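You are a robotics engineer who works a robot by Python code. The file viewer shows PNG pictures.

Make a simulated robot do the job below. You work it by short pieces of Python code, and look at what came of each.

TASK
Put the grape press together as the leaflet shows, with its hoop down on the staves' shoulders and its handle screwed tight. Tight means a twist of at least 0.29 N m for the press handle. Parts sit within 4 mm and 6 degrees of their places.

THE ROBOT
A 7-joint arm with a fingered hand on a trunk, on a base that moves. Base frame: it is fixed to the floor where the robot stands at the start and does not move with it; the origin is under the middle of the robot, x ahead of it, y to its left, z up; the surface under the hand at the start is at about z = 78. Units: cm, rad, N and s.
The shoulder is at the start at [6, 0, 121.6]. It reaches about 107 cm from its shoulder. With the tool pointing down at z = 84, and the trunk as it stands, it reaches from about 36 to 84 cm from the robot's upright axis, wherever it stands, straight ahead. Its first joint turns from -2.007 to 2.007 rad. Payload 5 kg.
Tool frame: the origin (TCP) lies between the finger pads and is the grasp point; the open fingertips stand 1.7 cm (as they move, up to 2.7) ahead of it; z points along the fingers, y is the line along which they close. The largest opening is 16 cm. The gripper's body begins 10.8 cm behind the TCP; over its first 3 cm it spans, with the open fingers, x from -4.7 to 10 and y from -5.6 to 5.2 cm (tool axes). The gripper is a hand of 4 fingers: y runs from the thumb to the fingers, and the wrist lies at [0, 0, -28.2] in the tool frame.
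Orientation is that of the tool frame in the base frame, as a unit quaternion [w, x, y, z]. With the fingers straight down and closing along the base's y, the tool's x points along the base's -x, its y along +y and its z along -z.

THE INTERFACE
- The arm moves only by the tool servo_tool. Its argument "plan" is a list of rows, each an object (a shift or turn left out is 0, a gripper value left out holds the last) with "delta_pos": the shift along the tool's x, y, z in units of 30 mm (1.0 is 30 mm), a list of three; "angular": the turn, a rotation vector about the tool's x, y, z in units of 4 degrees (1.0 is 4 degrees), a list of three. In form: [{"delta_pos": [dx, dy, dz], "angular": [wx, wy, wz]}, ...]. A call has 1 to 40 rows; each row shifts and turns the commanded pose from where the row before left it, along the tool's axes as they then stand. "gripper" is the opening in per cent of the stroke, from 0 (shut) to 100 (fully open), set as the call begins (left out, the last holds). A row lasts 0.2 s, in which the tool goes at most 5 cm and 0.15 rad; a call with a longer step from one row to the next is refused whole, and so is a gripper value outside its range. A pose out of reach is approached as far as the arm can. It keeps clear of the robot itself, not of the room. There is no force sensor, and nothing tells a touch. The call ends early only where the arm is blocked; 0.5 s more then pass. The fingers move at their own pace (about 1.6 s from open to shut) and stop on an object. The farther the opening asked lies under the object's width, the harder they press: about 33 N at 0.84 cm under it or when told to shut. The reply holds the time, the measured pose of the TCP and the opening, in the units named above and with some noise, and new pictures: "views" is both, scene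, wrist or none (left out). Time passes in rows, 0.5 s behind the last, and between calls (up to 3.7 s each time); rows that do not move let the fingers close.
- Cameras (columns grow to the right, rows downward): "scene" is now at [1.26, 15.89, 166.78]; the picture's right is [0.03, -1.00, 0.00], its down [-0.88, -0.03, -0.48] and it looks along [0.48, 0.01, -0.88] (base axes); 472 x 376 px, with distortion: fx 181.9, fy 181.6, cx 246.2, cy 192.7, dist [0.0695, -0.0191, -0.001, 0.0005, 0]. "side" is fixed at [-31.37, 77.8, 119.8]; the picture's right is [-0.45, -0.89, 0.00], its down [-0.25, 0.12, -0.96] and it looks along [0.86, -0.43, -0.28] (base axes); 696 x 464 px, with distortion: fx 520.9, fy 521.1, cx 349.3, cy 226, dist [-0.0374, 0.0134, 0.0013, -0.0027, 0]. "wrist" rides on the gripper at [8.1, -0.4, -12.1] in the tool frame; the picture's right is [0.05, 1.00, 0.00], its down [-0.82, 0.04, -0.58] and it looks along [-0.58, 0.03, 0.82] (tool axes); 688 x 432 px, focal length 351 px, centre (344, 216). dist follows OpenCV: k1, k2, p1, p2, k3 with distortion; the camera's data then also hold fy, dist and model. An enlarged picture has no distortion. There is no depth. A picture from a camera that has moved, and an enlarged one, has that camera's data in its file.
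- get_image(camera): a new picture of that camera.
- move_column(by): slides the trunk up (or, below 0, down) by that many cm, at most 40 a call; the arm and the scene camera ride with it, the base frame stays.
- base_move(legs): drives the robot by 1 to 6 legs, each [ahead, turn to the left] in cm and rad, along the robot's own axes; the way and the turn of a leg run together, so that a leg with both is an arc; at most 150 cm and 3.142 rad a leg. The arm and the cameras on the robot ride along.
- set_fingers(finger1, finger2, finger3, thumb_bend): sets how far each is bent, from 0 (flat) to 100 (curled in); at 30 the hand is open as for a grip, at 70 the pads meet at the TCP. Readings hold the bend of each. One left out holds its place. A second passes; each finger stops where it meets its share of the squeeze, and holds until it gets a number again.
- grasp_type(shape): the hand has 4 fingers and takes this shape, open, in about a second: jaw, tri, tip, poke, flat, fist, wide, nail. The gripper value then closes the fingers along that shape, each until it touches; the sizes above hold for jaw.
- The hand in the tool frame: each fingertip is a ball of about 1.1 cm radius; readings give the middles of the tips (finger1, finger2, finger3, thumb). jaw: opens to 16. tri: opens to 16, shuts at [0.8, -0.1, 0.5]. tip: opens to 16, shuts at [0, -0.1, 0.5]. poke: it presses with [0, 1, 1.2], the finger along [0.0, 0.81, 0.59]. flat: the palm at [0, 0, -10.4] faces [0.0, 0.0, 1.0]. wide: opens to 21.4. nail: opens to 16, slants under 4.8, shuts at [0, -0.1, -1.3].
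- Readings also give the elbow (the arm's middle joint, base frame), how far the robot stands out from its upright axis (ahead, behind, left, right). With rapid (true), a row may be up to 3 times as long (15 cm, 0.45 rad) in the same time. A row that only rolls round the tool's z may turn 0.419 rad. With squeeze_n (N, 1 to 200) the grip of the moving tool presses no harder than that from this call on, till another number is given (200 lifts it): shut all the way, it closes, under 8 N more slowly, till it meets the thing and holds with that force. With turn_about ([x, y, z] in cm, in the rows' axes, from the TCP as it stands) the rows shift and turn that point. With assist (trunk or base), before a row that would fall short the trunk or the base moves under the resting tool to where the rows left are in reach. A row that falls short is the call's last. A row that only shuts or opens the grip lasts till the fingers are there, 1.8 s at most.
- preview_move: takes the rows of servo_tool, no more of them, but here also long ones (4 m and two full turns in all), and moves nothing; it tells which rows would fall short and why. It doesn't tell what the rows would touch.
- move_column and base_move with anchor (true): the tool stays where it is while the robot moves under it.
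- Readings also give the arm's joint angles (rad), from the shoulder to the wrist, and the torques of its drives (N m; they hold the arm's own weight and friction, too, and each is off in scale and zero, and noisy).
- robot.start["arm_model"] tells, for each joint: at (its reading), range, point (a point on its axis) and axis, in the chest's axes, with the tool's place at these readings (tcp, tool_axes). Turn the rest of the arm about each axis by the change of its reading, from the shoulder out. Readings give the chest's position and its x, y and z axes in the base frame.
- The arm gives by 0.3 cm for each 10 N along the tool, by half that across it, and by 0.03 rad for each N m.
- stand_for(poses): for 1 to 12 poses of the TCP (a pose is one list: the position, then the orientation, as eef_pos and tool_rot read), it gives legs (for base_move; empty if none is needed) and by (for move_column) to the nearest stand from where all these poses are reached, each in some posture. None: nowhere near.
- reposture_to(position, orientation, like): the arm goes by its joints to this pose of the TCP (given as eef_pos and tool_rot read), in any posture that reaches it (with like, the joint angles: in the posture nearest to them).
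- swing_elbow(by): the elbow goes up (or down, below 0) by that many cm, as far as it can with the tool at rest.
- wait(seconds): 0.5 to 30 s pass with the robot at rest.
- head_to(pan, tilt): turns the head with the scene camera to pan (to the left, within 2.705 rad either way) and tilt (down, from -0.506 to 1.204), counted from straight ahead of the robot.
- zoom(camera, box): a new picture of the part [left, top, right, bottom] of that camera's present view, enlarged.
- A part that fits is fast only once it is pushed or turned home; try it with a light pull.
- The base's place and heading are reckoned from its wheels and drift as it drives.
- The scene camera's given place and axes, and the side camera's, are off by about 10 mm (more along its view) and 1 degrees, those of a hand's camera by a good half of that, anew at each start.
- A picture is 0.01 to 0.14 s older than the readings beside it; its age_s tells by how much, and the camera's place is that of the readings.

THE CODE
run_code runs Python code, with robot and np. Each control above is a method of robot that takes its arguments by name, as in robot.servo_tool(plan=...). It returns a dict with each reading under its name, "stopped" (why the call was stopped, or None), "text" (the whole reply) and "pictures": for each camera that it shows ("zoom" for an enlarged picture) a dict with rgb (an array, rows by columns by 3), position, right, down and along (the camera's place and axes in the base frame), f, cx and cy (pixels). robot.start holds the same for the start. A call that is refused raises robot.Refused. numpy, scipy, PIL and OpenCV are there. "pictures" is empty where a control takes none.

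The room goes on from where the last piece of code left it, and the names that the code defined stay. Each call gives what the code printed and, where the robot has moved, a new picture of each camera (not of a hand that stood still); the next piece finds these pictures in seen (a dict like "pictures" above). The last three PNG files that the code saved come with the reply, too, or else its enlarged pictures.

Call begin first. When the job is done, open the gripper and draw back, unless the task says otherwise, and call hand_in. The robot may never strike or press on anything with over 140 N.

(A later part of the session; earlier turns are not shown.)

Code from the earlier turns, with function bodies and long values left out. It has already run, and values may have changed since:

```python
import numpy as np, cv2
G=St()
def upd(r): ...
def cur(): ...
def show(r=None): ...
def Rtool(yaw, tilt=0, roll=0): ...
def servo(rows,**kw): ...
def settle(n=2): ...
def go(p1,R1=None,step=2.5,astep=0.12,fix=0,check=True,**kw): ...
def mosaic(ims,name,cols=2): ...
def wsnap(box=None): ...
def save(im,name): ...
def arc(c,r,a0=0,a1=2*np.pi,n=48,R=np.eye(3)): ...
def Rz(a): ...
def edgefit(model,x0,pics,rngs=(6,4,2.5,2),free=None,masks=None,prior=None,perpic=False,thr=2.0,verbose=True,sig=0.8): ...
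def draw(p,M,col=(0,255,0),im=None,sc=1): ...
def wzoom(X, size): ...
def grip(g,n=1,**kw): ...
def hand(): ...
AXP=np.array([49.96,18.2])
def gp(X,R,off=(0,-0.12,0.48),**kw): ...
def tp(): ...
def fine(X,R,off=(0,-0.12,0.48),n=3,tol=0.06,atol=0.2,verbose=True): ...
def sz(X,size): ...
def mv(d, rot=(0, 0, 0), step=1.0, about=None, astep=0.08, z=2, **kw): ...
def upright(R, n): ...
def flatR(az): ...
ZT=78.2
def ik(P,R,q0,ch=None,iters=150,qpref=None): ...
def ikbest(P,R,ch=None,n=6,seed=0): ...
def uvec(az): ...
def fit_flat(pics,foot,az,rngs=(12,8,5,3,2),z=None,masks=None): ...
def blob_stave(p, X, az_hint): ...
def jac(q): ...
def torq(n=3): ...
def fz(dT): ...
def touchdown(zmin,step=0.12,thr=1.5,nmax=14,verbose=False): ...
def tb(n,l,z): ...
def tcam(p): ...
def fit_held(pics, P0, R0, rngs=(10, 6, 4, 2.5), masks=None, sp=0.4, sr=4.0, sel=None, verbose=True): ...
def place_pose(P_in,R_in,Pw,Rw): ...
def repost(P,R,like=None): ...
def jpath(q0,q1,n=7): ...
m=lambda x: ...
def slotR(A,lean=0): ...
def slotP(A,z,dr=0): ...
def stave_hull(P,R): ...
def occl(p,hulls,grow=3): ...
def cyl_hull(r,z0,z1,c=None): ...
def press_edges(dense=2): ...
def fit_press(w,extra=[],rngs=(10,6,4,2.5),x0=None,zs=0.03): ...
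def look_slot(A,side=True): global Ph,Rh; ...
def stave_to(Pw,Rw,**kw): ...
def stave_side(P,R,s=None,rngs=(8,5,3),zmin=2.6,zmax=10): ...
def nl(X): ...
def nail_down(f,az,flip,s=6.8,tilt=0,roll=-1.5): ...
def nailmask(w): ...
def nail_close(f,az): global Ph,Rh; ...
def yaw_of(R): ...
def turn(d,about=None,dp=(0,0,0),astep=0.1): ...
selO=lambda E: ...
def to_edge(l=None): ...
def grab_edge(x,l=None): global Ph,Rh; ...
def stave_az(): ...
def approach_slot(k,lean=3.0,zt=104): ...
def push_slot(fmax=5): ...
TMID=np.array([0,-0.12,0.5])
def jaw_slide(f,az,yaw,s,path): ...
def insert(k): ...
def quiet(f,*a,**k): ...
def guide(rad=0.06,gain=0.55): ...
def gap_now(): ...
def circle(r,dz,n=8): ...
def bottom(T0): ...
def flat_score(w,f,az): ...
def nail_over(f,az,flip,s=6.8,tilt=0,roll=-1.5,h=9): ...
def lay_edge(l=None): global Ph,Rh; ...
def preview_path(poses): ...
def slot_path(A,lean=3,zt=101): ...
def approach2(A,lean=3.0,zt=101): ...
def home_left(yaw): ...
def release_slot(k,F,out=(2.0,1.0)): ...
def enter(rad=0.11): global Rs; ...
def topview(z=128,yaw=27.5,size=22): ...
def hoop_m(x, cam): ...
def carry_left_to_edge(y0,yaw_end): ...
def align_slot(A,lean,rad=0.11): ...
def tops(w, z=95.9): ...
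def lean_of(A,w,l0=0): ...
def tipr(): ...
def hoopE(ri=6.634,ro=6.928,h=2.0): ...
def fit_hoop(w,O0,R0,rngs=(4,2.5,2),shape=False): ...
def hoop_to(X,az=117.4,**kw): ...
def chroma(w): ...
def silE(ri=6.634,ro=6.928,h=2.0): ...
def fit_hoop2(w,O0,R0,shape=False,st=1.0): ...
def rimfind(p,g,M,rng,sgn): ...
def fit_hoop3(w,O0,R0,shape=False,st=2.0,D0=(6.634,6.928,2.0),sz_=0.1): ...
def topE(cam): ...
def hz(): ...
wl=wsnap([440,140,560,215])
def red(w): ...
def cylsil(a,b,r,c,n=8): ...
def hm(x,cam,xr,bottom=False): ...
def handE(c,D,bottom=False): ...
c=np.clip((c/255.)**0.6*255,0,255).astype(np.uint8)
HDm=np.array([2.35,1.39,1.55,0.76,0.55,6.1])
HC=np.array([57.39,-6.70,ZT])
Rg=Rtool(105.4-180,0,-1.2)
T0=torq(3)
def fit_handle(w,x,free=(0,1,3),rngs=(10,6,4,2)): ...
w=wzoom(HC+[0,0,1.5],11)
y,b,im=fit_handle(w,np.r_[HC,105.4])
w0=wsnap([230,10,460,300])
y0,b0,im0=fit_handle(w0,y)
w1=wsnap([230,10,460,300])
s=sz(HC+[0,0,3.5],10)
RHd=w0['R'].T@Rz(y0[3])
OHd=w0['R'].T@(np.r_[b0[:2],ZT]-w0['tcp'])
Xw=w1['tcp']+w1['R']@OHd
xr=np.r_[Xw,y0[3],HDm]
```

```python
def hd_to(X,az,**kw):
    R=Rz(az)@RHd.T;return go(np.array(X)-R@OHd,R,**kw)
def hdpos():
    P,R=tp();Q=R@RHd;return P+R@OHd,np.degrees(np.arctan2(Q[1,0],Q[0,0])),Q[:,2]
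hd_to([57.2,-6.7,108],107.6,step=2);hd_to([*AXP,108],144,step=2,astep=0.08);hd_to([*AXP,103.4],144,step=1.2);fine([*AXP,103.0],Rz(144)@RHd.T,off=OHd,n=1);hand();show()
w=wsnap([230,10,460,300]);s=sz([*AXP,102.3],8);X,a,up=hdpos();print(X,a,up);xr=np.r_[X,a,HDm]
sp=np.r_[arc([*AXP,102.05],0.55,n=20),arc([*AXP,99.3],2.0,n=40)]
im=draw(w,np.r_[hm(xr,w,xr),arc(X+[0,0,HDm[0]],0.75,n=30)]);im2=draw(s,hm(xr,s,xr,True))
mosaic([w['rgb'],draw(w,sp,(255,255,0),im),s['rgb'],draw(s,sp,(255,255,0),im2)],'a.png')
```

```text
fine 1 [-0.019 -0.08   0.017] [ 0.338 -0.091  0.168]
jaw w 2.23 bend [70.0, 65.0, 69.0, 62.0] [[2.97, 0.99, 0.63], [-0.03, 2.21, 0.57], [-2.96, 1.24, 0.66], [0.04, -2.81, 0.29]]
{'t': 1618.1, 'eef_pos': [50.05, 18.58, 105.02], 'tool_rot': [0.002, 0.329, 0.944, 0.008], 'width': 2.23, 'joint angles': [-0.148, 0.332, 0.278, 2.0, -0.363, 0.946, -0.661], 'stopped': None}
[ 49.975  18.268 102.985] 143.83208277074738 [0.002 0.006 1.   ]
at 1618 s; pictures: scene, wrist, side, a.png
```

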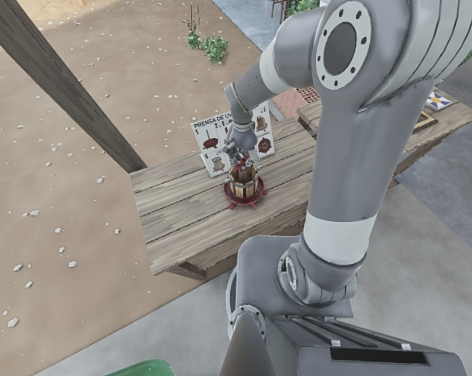

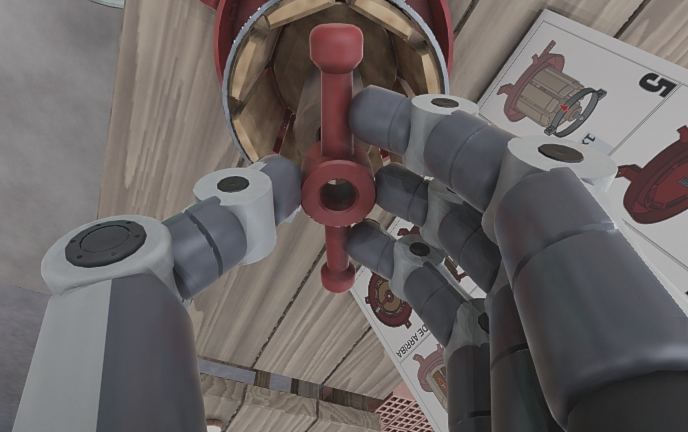

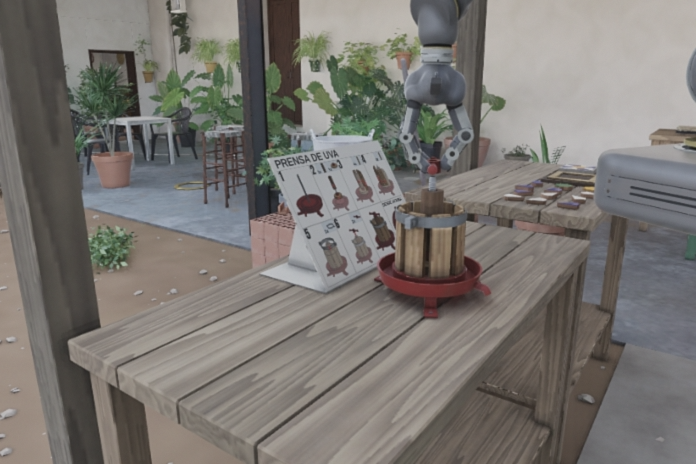

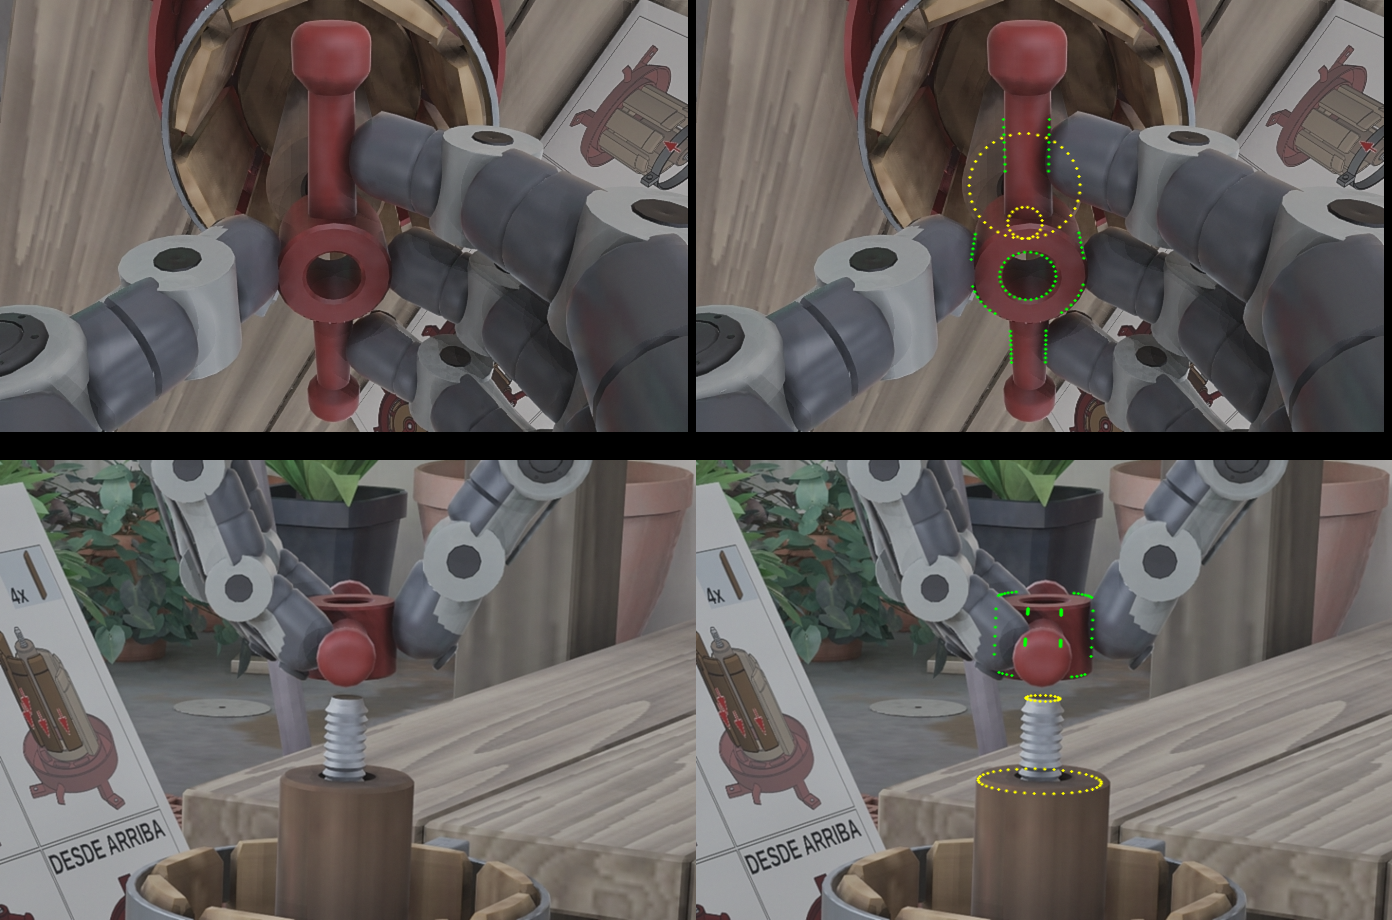

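```python
mv([0,-0.03,-0.55],step=0.2,z=1);T0=torq(3);L=[]
for i in range(12):
    circle(0.08,-0.12);F=fz(torq(1)-T0);X,a,up=hdpos();L.append((np.round(X-np.r_[AXP,0],2).tolist(),round(F,1)))
    if F>3 or X[2]<101.0: break
for l in L: print(l)
w=wsnap([230,10,460,300]);s=sz([*AXP,102.3],8);mosaic([w['rgb'],s['rgb']],'a.png');hand()
```

```text
([0.08, -0.07, 102.36], -0.4)
([0.05, -0.07, 102.38], 0.4)
([0.05, -0.1, 102.23], 0.1)
([0.02, -0.1, 102.24], 0.9)
([0.01, -0.03, 102.11], 1.5)
([0.01, -0.1, 102.08], 1.9)
([-0.04, -0.11, 101.9], -0.6)
([-0.03, -0.1, 101.84], -1.0)
([-0.0, -0.05, 101.66], -0.4)
([-0.07, -0.07, 101.63], -0.3)
([-0.04, -0.03, 101.6], -2.1)
([-0.01, -0.04, 101.45], -0.1)
jaw w 2.21 bend [70.0, 65.0, 70.0, 62.0] [[3.03, 0.97, 0.6], [0.01, 2.14, 0.52], [-3.03, 1.12, 0.68], [-0.04, -2.79, 0.46]]
at 1651 s; pictures: scene, wrist, side, a.png
```

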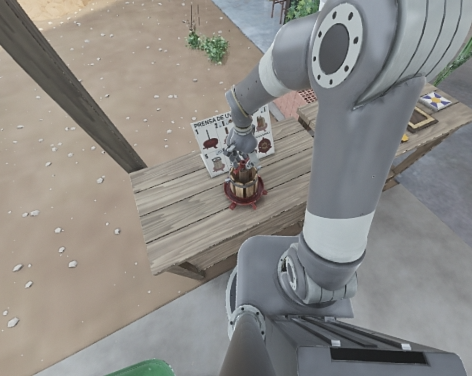

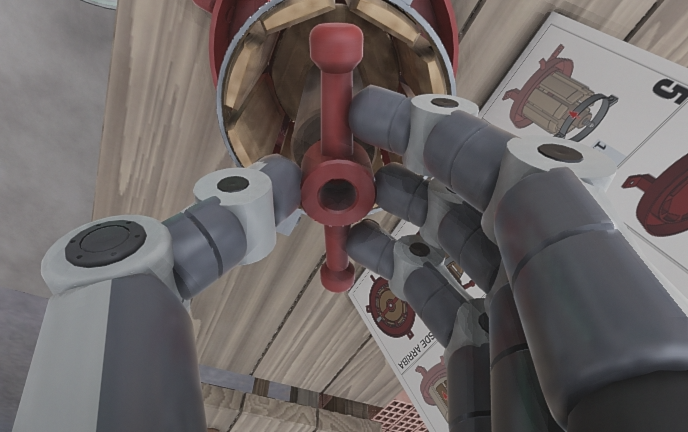

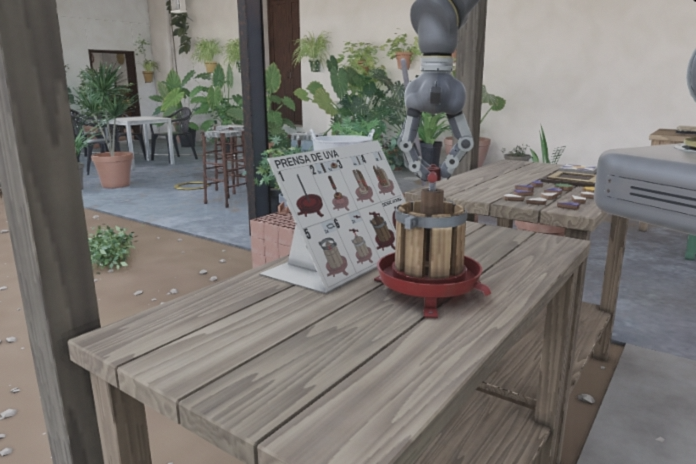

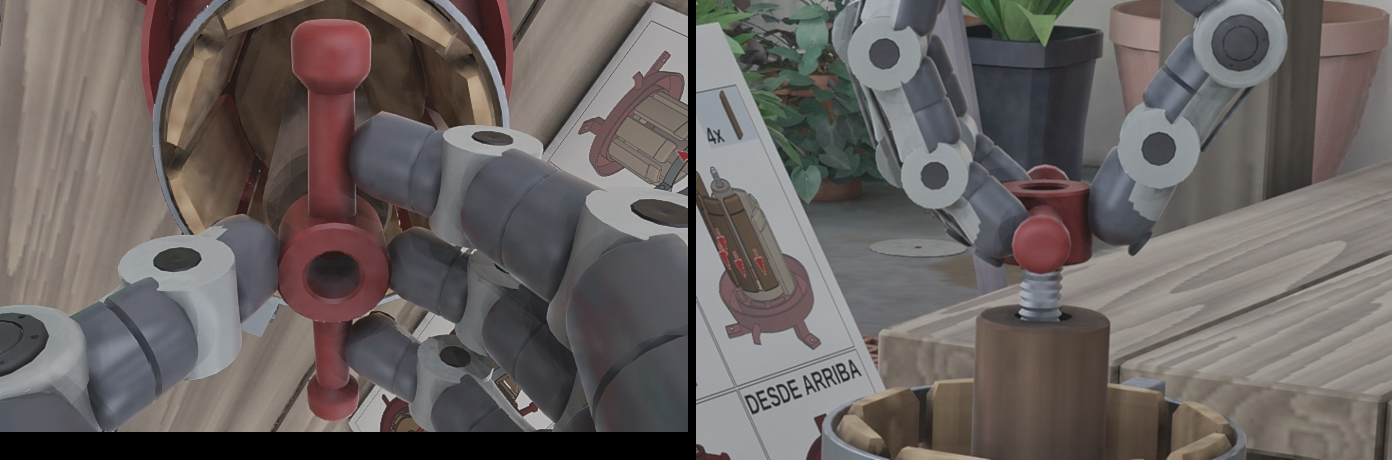

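```python
L=[]
for i in range(16):
    mv([0,0,-0.12],z=1);T=torq(1);F=fz(T-T0);X,a,up=hdpos();L.append((np.round(X-np.r_[AXP,0],2).tolist(),round(F,1),round(T[6]-T0[6],2)))
    if F>3.5 or X[2]<99.4: break
for l in L: print(l)
w=wsnap([230,10,460,300]);s=sz([*AXP,102.3],8);mosaic([w['rgb'],s['rgb']],'a.png');hand();print(T0)
```

```text
([-0.11, -0.07, 101.39], 0.3, np.float64(0.03))
([-0.05, -0.08, 101.26], -0.2, np.float64(-0.01))
([-0.08, -0.07, 101.07], -0.2, np.float64(0.01))
([-0.04, -0.03, 100.92], -1.7, np.float64(0.03))
([-0.06, -0.04, 100.88], -0.8, np.float64(-0.01))
([-0.09, -0.02, 100.79], -0.9, np.float64(0.01))
([-0.1, -0.02, 100.77], 2.2, np.float64(0.02))
([-0.1, -0.03, 100.72], 3.7, np.float64(0.04))
jaw w 2.25 bend [70.0, 65.0, 70.0, 61.0] [[3.03, 0.97, 0.6], [0.02, 2.14, 0.5], [-3.0, 1.24, 0.51], [-0.02, -2.86, 0.4]]
[  0.    -20.273   1.46   -9.53    0.113   0.01   -0.007]
at 1658 s; pictures: scene, wrist, side, a.png
```

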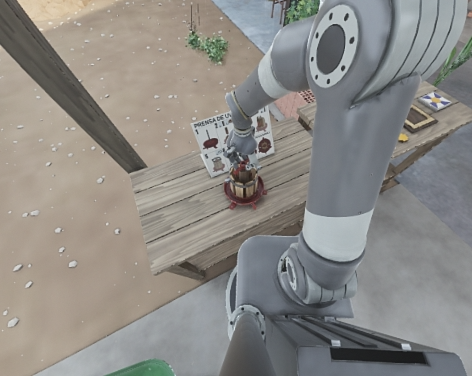

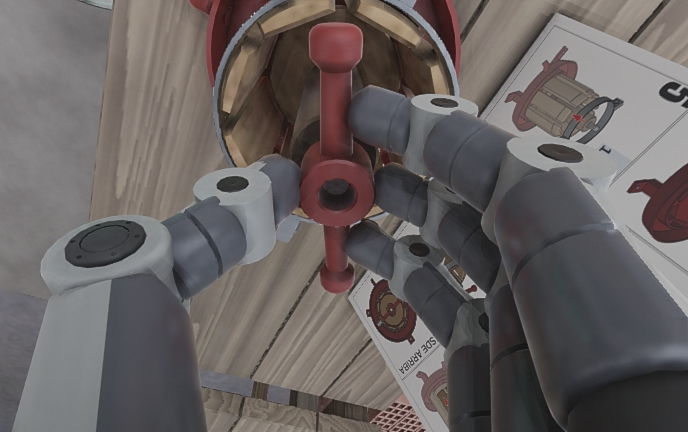

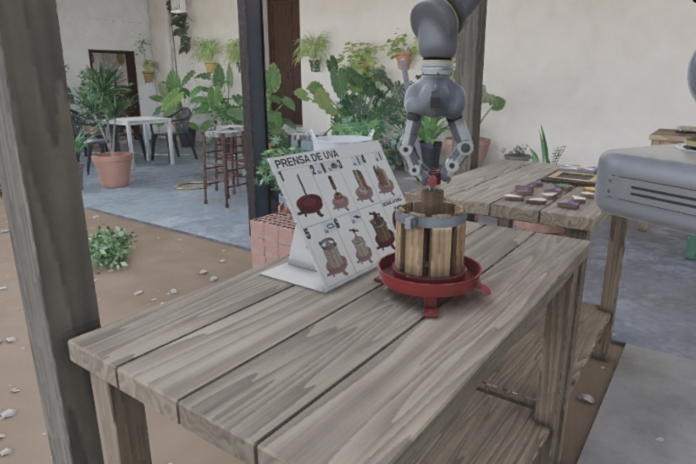

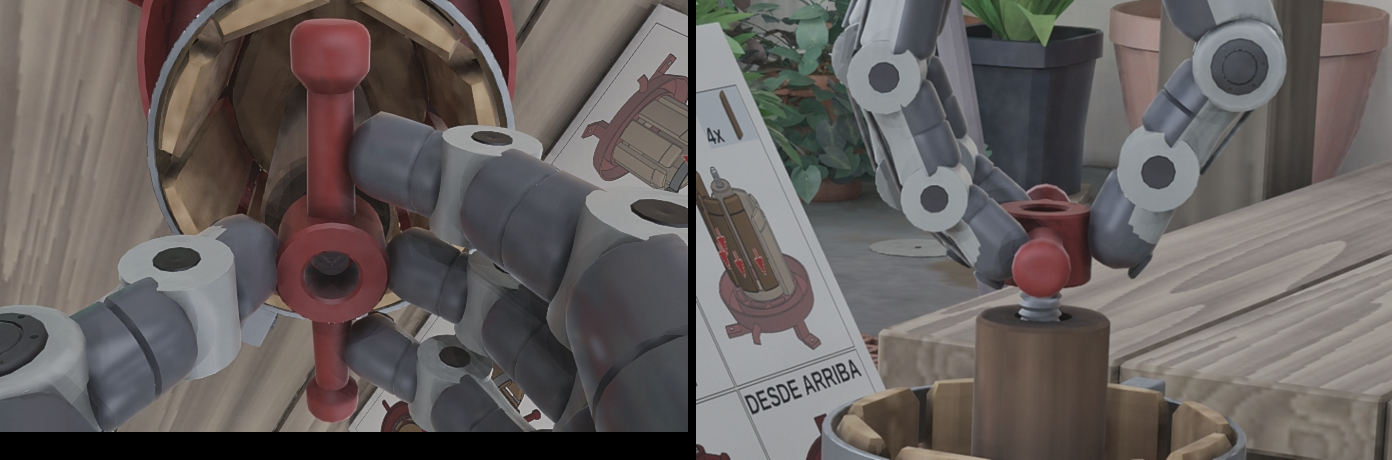

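```python
def twist(deg,dz=0,per=7.5,z=1,about=None,**kw):
    # turn about the vertical through the hub (deg<0: clockwise from above), sinking by dz
    P,R=cur();ax=R.T@[0,0,1.];n=max(1,int(np.ceil(abs(deg)/per)));about=OHd if about is None else about
    rows=[{'delta_pos':[float(v) for v in ax*dz/n/3],'angular':[float(v) for v in ax*deg/n/4]}]*n+[{'delta_pos':[0,0,0]}]*z
    r=upd(robot.servo_tool(plan=rows,turn_about=[float(v) for v in about],**kw))
    if r['stopped']: raise RuntimeError(r['stopped'])
    return r
zc=hdpos()[0][2]-0.11
def rep(T0):
    T=torq(2);X,a,up=hdpos();print('hub',np.round(X-np.r_[AXP,0],2),'az',round(a,1),'up',np.round(up[:2]*57.3,1),'zc',round(zc,2),'Fz',round(fz(T-T0),1),'T567',np.round(T[4:],2),'q7',G.last['joint angles'][6],'tips y',[t[1] for t in G.last['fingertips']]);return T,X,a
rep(T0)
for i in range(4):
    twist(-30,-0.04);zc-=0.04;rep(T0)
w=wsnap([230,10,460,300]);s=sz([*AXP,102.3],8);mosaic([w['rgb'],s['rgb']],'a.png');show()
```

```text
hub [ -0.07  -0.   100.75] az 143.8 up [0.1 0.3] zc 100.61 Fz 3.1 T567 [-0.75 -1.08  0.02] q7 -0.632 tips y [0.97, 2.14, 1.24, -2.86]
hub [ -0.08  -0.02 100.71] az 114.1 up [0.2 0. ] zc 100.57 Fz 2.3 T567 [-0.7  -1.27  0.  ] q7 -0.15 tips y [0.97, 2.14, 1.24, -2.86]
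hub [ -0.06  -0.03 100.69] az 84.2 up [ 0.1 -0.1] zc 100.53 Fz 3.2 T567 [-0.46 -0.86  0.04] q7 0.335 tips y [0.97, 2.14, 1.24, -2.86]
hub [  0.05  -0.05 100.64] az 54.1 up [ 0.  -0.1] zc 100.49 Fz 3.9 T567 [-0.61 -0.95  0.06] q7 0.826 tips y [0.87, 2.14, 1.24, -2.86]
hub [ -0.04  -0.04 100.6 ] az 24.2 up [ 0.1 -0. ] zc 100.45 Fz 6.0 T567 [-0.44 -0.88  0.06] q7 1.3 tips y [0.87, 2.14, 1.24, -2.88]
{'t': 1665.7, 'eef_pos': [50.03, 17.91, 102.59], 'tool_rot': [0.01, 0.982, 0.19, 0.003], 'width': 2.27, 'joint angles': [-0.541, 0.368, -0.166, 2.012, -0.18, 0.892, 1.3], 'stopped': None}
at 1666 s; pictures: scene, wrist, side, a.png
```

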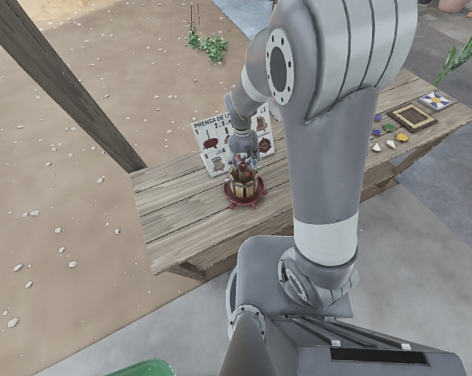

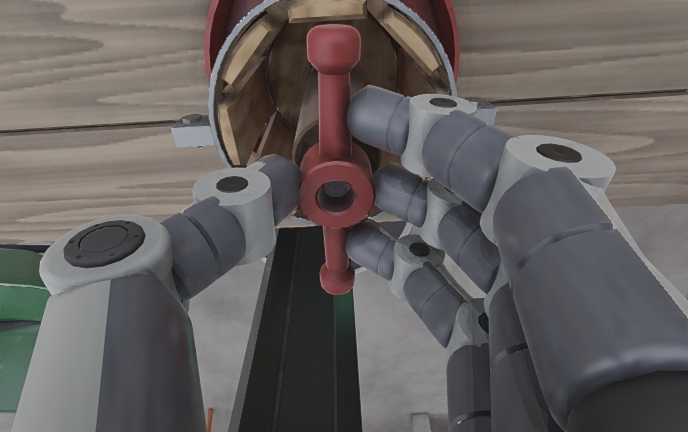

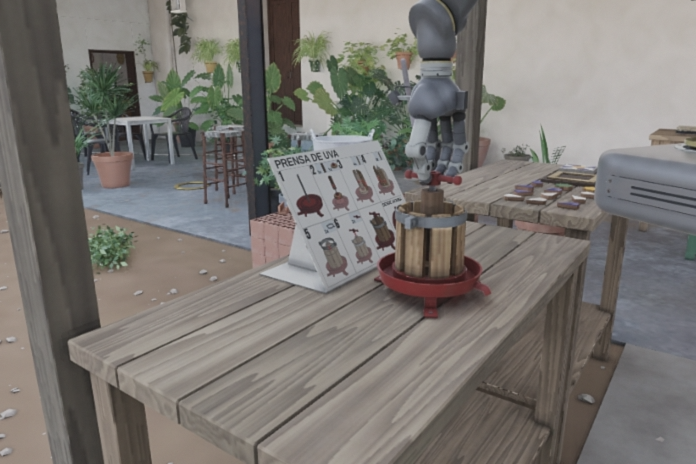

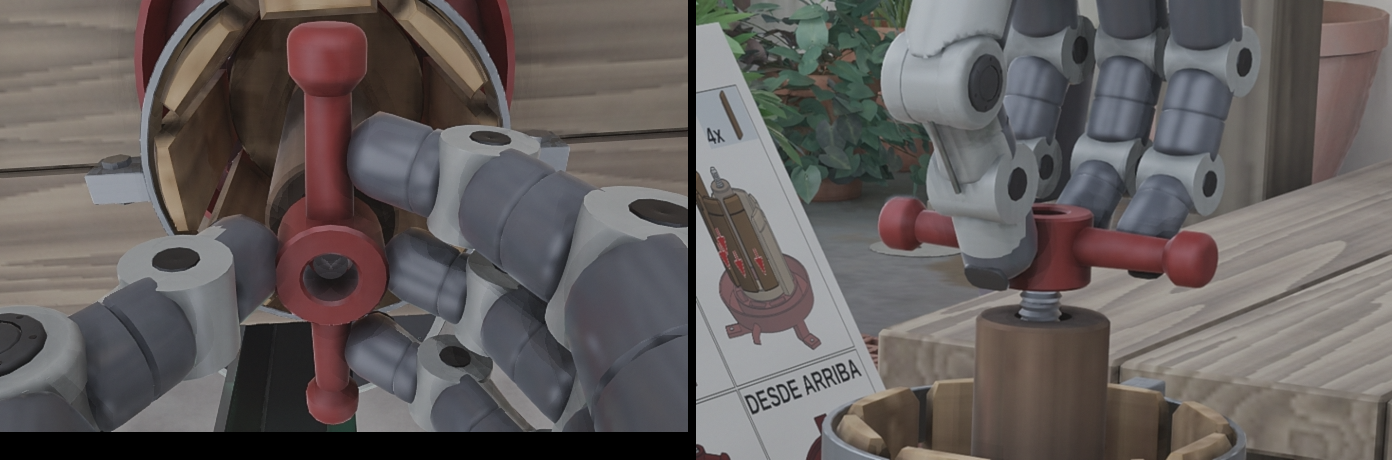

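```python
for i in range(2):
    twist(-30,-0.01);zc-=0.01;T,X,a=rep(T0)
mv([0,0,0.12]);grip(33);hand();mv([0,0,2.8],step=0.8)
AX2=AXP+np.array([-0.04,-0.03])
def knobE(c):
    E=[]
    for s_ in(1,-1):
        k=np.array([s_*5.3,0,HDm[1]]);v=c-k;v/=np.linalg.norm(v);u1=np.cross([0,0,1.],v);u1/=np.linalg.norm(u1);u2=np.cross(v,u1)
        if s_*c[0]>0: E.append(arc(k,0.88,np.pi+0.3,2*np.pi-0.3,14,R=np.array([u1,u2,v]).T))
    return np.concatenate(E)
def side_handle(z0,az,show_=False):
    s=sz([*AXP,101.5],8);xr=np.r_[AX2,z0,az,HDm]
    y=edgefit(lambda y:hm(y,s,xr,True),xr,[red(s)],rngs=(8,5,3,2),free=[0,1,2],prior=lambda y:(y[:2]-AX2)/0.03,verbose=False)
    return y[2],draw(s,hm(y,s,xr,True)),s
z,im,s=side_handle(X[2],a);print('hub bottom',z)
sx=edgefit(lambda x:arc([x[0],x[1],x[2]],x[3],-np.pi*0.2-1.3,-np.pi*0.2+1.3,30)[np.r_[0:10,20:30]],np.r_[AXP,99.3,2.0],[s],rngs=(6,4,2),free=[0,1,2],prior=lambda x:(x[:2]-AXP)/0.05);print('sleeve top',sx)
im=draw(s,arc(sx[:3],2.0,n=40),(255,255,0),im)
w=wsnap([230,10,460,300]);y,b,imw=fit_handle(w,np.r_[AX2,z,a]);print(y,b);mosaic([imw,im],'a.png')
```

```text
hub [ -0.05  -0.03 100.58] az -6.0 up [ 0.2 -0.1] zc 100.44 Fz 7.2 T567 [-0.62 -0.89  0.02] q7 1.765 tips y [0.87, 2.14, 1.24, -2.88]
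hub [ -0.08  -0.04 100.61] az -35.7 up [ 0.2 -0.1] zc 100.43 Fz 5.0 T567 [-0.55 -0.84  0.05] q7 2.22 tips y [0.96, 2.14, 1.23, -2.78]
jaw w 5.25 bend [57.0, 57.0, 57.0, 57.0] [[2.96, 3.67, 0.69], [0.0, 3.6, 0.59], [-3.04, 3.78, 0.56], [-0.04, -3.99, 0.43]]
hub bottom 100.53714584657186
fit n 22 of 20 med 0.08 inl 0.95
sleeve top [49.956 18.078 99.452  2.   ]
[ 49.731  18.424 100.537 -35.323] [ 49.839  18.42  102.887   0.79 ]
at 1673 s; pictures: scene, wrist, side, a.png
```

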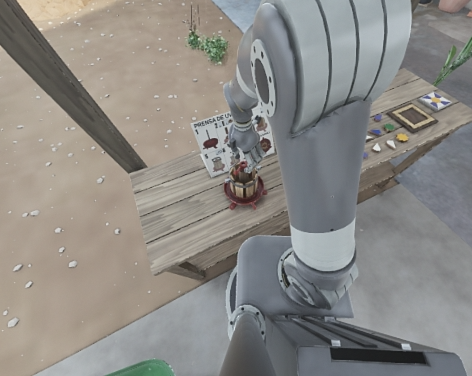

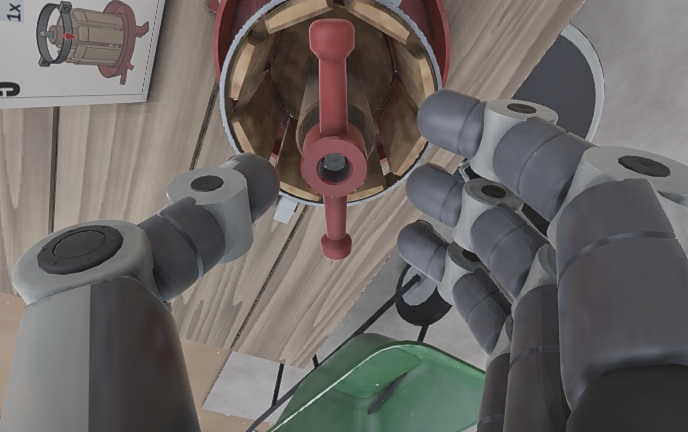

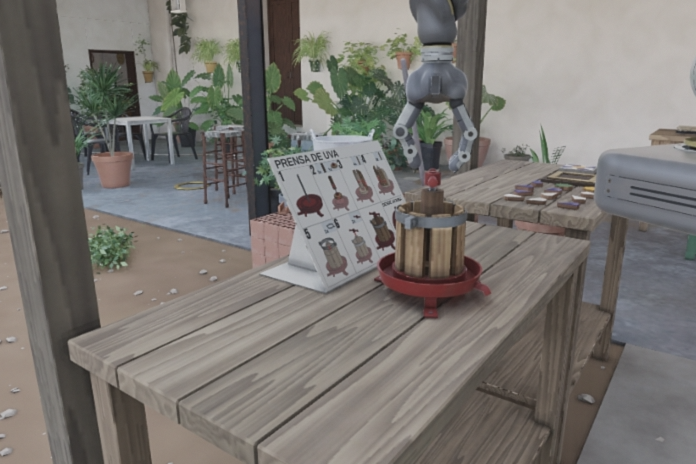

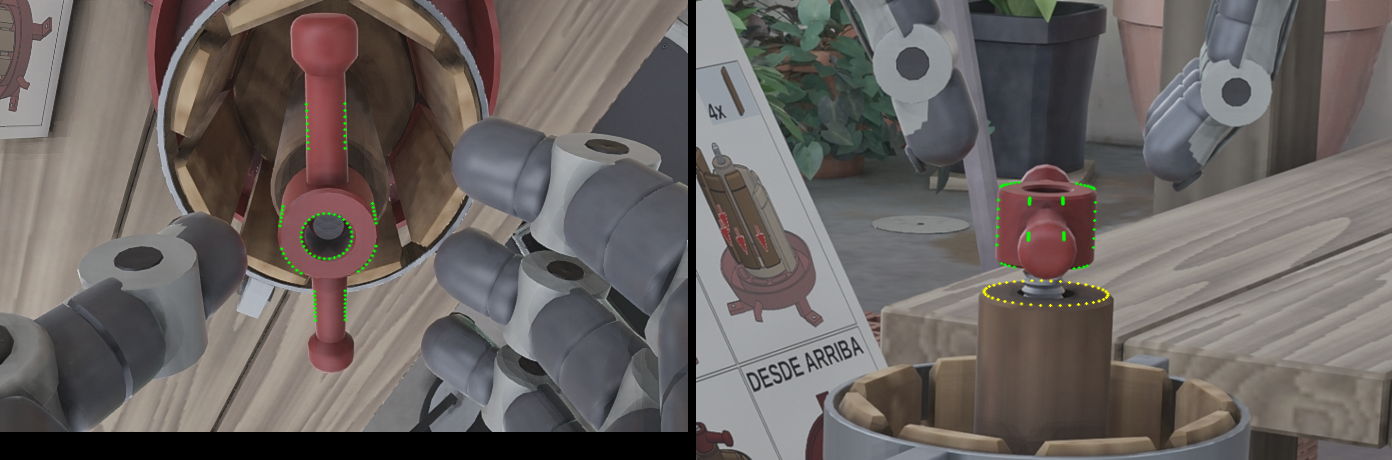

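```python
OG=np.array([-0.03,-0.27,1.92])
def regrip(zb,azh,back=180,sq=15):
    # hand is open and lifted; azh = azimuth of the tool's +x wanted
    global OHd,RHd,zc
    if back: twist(back,0,per=8.5,z=0)
    R=Rtool(azh-180,0,-1.2);X=np.r_[AX2,zb]
    gp(X+[0,0,2.7],R,off=OG,step=1);w=wsnap([230,10,460,300]);y,b,im=fit_handle(w,np.r_[X,azh]);da=y[3]-azh
    if abs(da)>10 or np.linalg.norm(b[:2]-AX2)>0.6: save(im,'a.png');raise RuntimeError('handle elsewhere %s %s'%(y,b))
    R=Rtool(y[3]-180,0,-1.2);gp(X,R,off=OG,step=0.9);fine(X,R,off=OG,n=1,verbose=False)
    G.Tf=torq(3);grip(0,squeeze_n=6);settle(3);servo([{'delta_pos':[0,0,0]}]*3,squeeze_n=sq)
    P,Rm=tp();OHd=Rm.T@(X-P);RHd=Rm.T@Rz(y[3]);zc=zb
    print('regrip az',round(y[3],1),'bore',np.round(b[:2]-AX2,2),'OH',np.round(OHd,2),'tips y',[t[1] for t in G.last['fingertips']]);return torq(2)
def stroke(total,pitch,step=30,lim=0.17,pre=0.05):
    global zc
    L=[];done=0
    while done<total-0.1:
        dz=-pitch*step/360-(pre if done==0 else 0);twist(-step,dz);zc+=dz;done+=step;T=torq(1);L.append(round(float(T[6]),2))
        if T[6]>lim:
            T=torq(3)
            if T[6]>lim: print('torque',T[6]);break
    X,a,up=hdpos();print('stroke',done,'T7',L,'hub',np.round(X-np.r_[AXP,0],2),'zc',round(zc,2),'az',round(a,1),'tips y',[t[1] for t in G.last['fingertips']]);return done,X,a
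def letgo(X,a):
    grip(33);mv([0,0,2.8],step=0.9);z,im,s=side_handle(X[2],a);print('hub bottom (side camera)',round(z,2));return z,im
T0=regrip(z,144.5);done,X,a=stroke(180,0.3)
if done>=180: z,im=letgo(X,a);save(im,'a.png')
```

```text
regrip az 144.5 bore [0.05 0.03] OH [-0.08 -0.25  1.81] tips y [1.33, 2.3, 1.36, -2.72]
stroke 180 T7 [0.01, 0.0, 0.03, 0.05, 0.04, 0.04] hub [ -0.13   0.06 100.29] zc 100.34 az -35.2 tips y [1.12, 2.3, 1.36, -2.88]
hub bottom (side camera) 100.4
at 1696 s; pictures: scene, wrist, side, a.png
```

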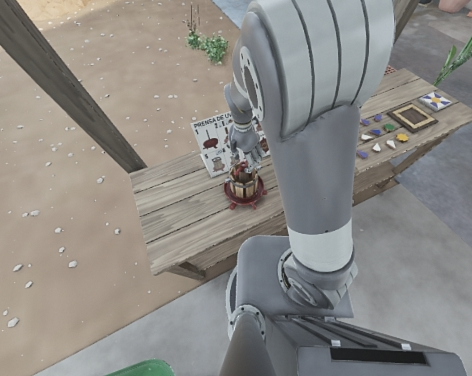

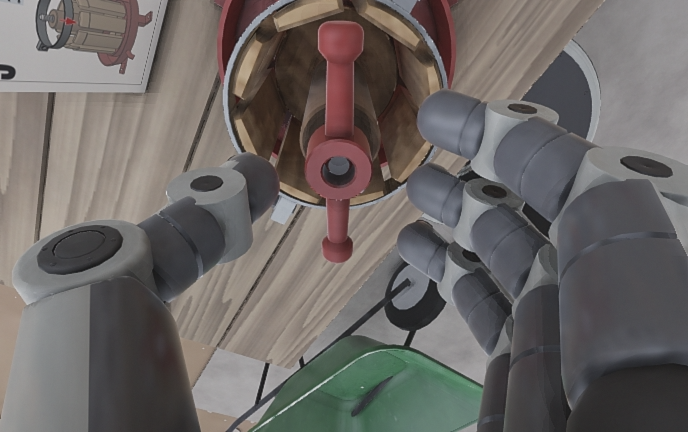

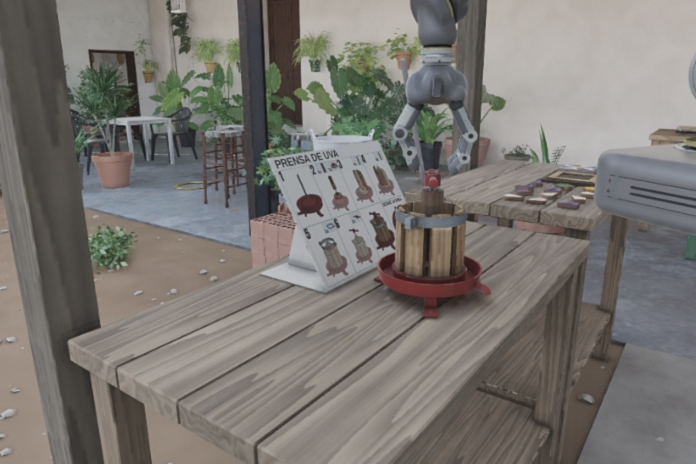

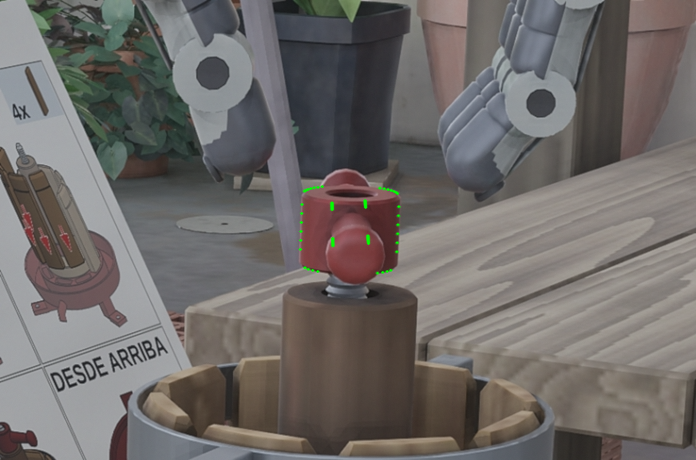

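```python
for i in range(4):
    T0=regrip(z,a+180);done,X,a=stroke(180,0.29,pre=0.0)
    if done<180: break
    z,im=letgo(X,a)
save(im,'a.png');show()
```

```text
regrip az 146.0 bore [0.02 0.03] OH [-0.06 -0.23  1.92] tips y [1.16, 2.27, 1.21, -2.84]
stroke 180 T7 [-0.02, 0.01, 0.03, 0.03, 0.04, 0.02] hub [ -0.09   0.04 100.3 ] zc 100.25 az -34.2 tips y [1.16, 2.27, 1.21, -2.84]
hub bottom (side camera) 100.24
regrip az 146.3 bore [0.05 0.05] OH [ 0.01 -0.28  1.78] tips y [1.23, 2.22, 1.25, -2.78]
stroke 180 T7 [-0.01, -0.01, 0.06, -0.02, 0.01, 0.02] hub [ -0.19   0.04 100.09] zc 100.1 az -33.5 tips y [1.06, 2.22, 1.11, -2.84]
hub bottom (side camera) 100.09
regrip az 147.1 bore [0.16 0.13] OH [ 0.07 -0.35  1.97] tips y [1.26, 2.13, 1.12, -2.86]
stroke 180 T7 [0.0, 0.01, 0.06, 0.02, 0.05, 0.02] hub [-0.16  0.06 99.86] zc 99.94 az -32.8 tips y [1.09, 2.1, 1.13, -2.85]
hub bottom (side camera) 99.94
regrip az 147.2 bore [ 0.13 -0.03] OH [-0.13 -0.3   1.91] tips y [1.2, 2.18, 1.21, -2.87]
stroke 180 T7 [0.0, 0.01, 0.06, 0.02, 0.04, 0.01] hub [-0.15 -0.   99.75] zc 99.79 az -32.9 tips y [1.13, 2.09, 1.21, -2.87]
hub bottom (side camera) 99.79
{'t': 1790.3, 'eef_pos': [49.81, 17.9, 104.37], 'tool_rot': [0.012, 0.959, -0.282, -0.003], 'width': 5.25, 'joint angles': [-1.134, 0.487, -0.89, 1.991, 0.176, 1.054, 1.859], 'stopped': None}
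at 1790 s; pictures: scene, wrist, side, a.png
```

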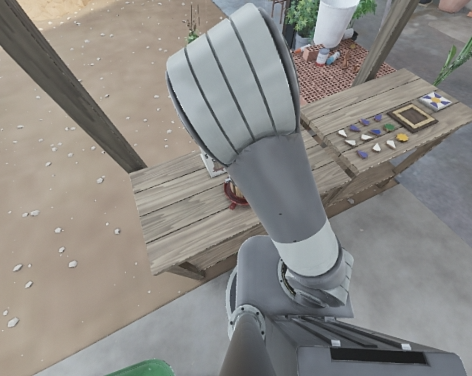

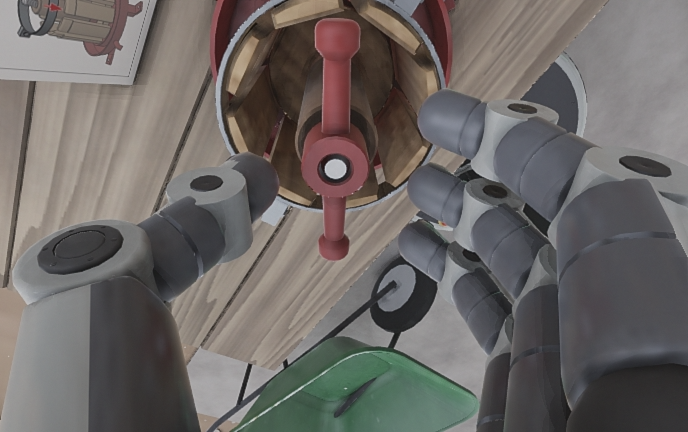

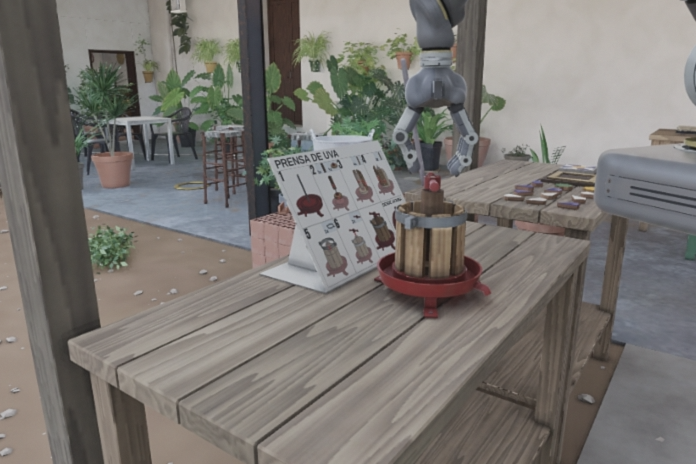

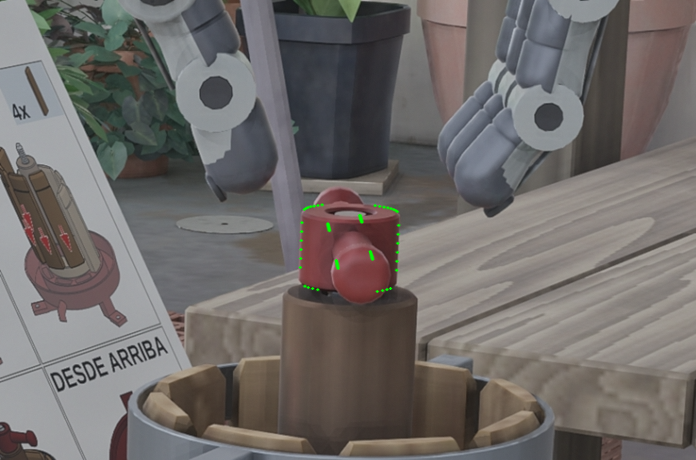

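```python
print(G.last['elbow']);upd(robot.swing_elbow(by=8));print(G.last['elbow']);show()
T0=regrip(z,a+180,sq=20);done,X,a=stroke(180,0.30,step=15,pre=0.0,lim=0.13)
if done>=180: z,im=letgo(X,a);save(im,'a.png')
show()
```

```text
[17.42, 17.03, 154.49]
[18.96, 12.44, 156.13]
{'t': 1791.3, 'eef_pos': [49.94, 17.87, 104.4], 'tool_rot': [0.012, 0.959, -0.282, -0.003], 'width': 5.25, 'joint angles': [-0.887, 0.389, -0.574, 1.99, -0.012, 0.997, 2.049], 'stopped': None}
regrip az 148.1 bore [0.29 0.05] OH [-0.18 -0.3   1.87] tips y [1.19, 2.24, 1.14, -2.74]
stroke 180 T7 [0.01, -0.01, 0.02, -0.02, -0.02, 0.0, 0.0, -0.03, 0.0, 0.03, 0.0, 0.04] hub [-0.17 -0.02 99.72] zc 99.64 az -31.9 tips y [1.08, 2.11, 1.14, -2.74]
hub bottom (side camera) 99.64
{'t': 1819.2, 'eef_pos': [49.84, 17.68, 104.38], 'tool_rot': [0.012, 0.962, -0.271, -0.009], 'width': 5.34, 'joint angles': [-0.929, 0.415, -0.641, 1.983, 0.037, 1.019, 1.969], 'stopped': None}
at 1819 s; pictures: scene, wrist, side, a.png
```

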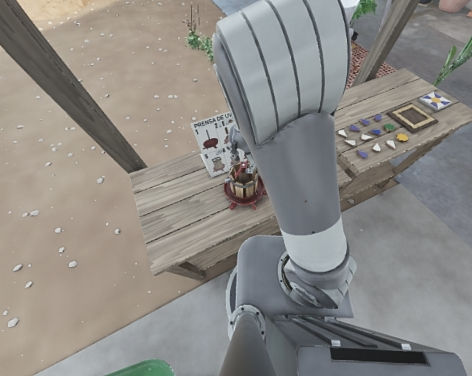

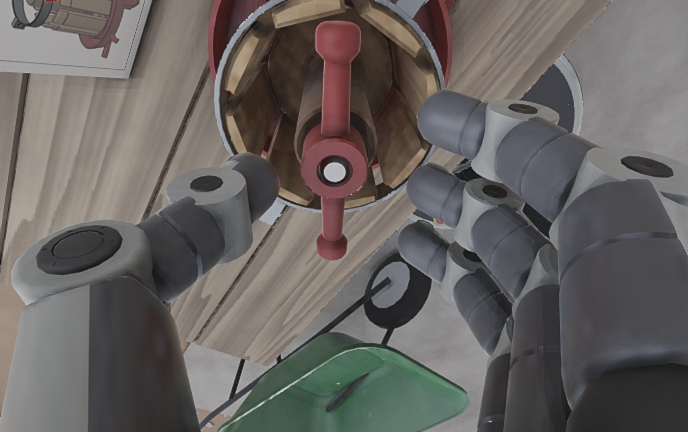

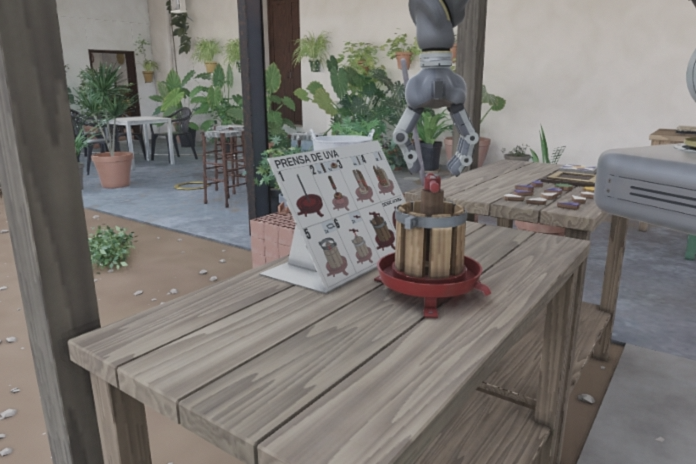

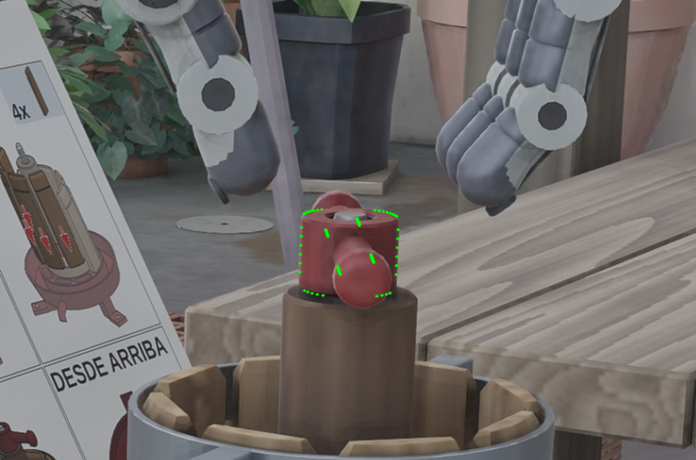

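```python
T0=regrip(z,a+180,sq=22);done,X,a=stroke(180,0.30,step=10,pre=0.0,lim=0.11)
if done>=180: z,im=letgo(X,a);save(im,'a.png')
show()
```

```text
regrip az 148.6 bore [ 0.16 -0.09] OH [ 0.01 -0.36  1.88] tips y [1.12, 2.11, 1.09, -2.81]
stroke 180 T7 [0.03, 0.05, 0.02, 0.02, 0.07, 0.04, 0.03, 0.06, 0.02, 0.04, 0.05, 0.02, 0.03, 0.02, -0.02, -0.01, 0.02, 0.05] hub [-0.1   0.05 99.49] zc 99.49 az -31.5 tips y [1.12, 2.11, 1.09, -2.94]
hub bottom (side camera) 99.5
{'t': 1853.9, 'eef_pos': [49.74, 17.82, 104.26], 'tool_rot': [0.011, 0.962, -0.272, -0.005], 'width': 5.21, 'joint angles': [-1.03, 0.442, -0.754, 1.991, 0.101, 1.025, 1.92], 'stopped': None}
at 1854 s; pictures: scene, wrist, side, a.png
```

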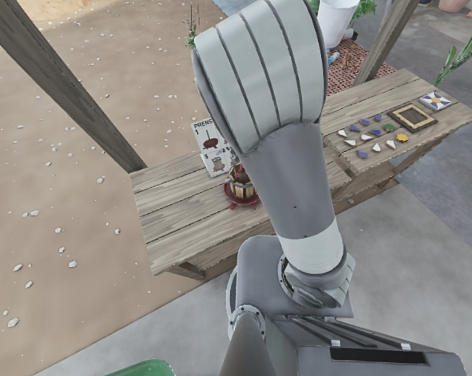

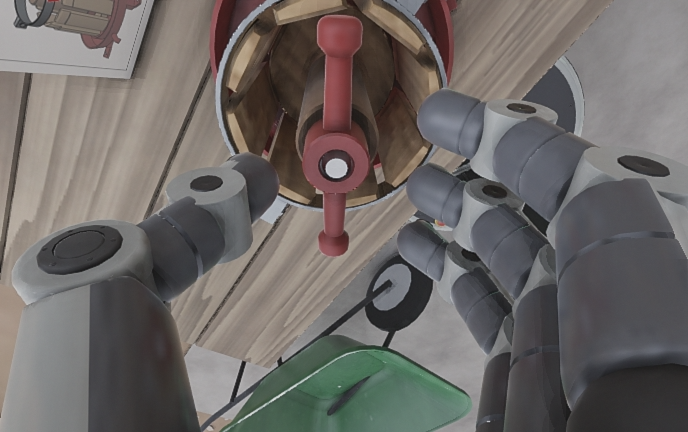

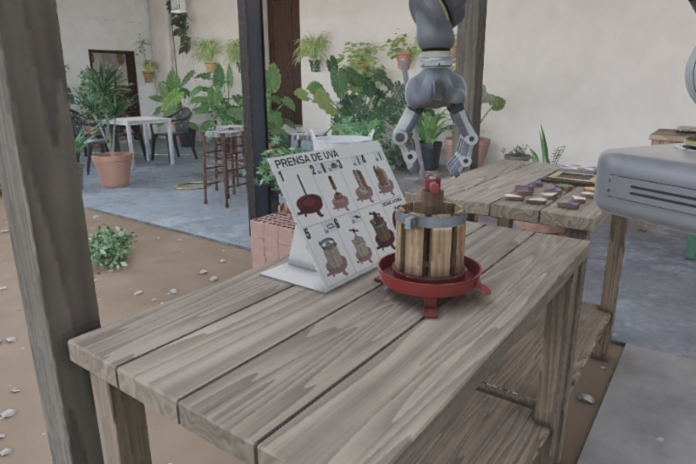

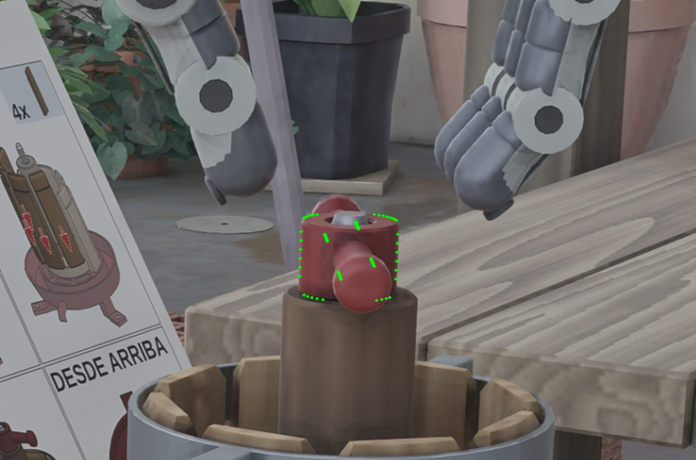

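```python
T0=regrip(z,a+180,sq=28);print('free',G.Tf,'gripped',T0);wref=wsnap([230,10,460,300])
done,X,a=stroke(180,0.30,step=5,pre=0.0,lim=0.12)
print(torq(6));w=wsnap([230,10,460,300]);s=sz([*AXP,101],7);mosaic([wref['rgb'],w['rgb'],s['rgb']],'a.png');show();hand()
```

```text
regrip az 148.6 bore [-0.06  0.07] OH [-0.09 -0.33  1.9 ] tips y [1.03, 2.06, 1.11, -2.84]
free [  0.103 -19.89   -0.103  -8.467   0.143  -0.01    0.007] gripped [  0.03  -21.235   0.055  -9.145   0.16   -0.115   0.015]
torque 0.15
stroke 35 T7 [0.02, 0.03, 0.01, 0.08, 0.04, 0.08, 0.15] hub [-0.03 -0.07 99.42] zc 99.47 az 113.7 tips y [1.03, 2.06, 1.08, -2.84]
[  0.067 -23.035  -0.965 -11.823   0.315  -0.635   0.143]
{'t': 1874.9, 'eef_pos': [50.11, 18.35, 101.37], 'tool_rot': [0.008, 0.545, 0.838, 0.011], 'width': 2.03, 'joint angles': [-0.56, 0.379, -0.19, 2.035, -0.108, 0.827, -0.33], 'stopped': None}
jaw w 2.03 bend [70.0, 65.0, 70.0, 62.0] [[2.92, 1.03, 0.58], [-0.04, 2.06, 0.6], [-3.02, 1.08, 0.77], [-0.03, -2.84, 0.41]]
at 1875 s; pictures: scene, wrist, side, a.png
```

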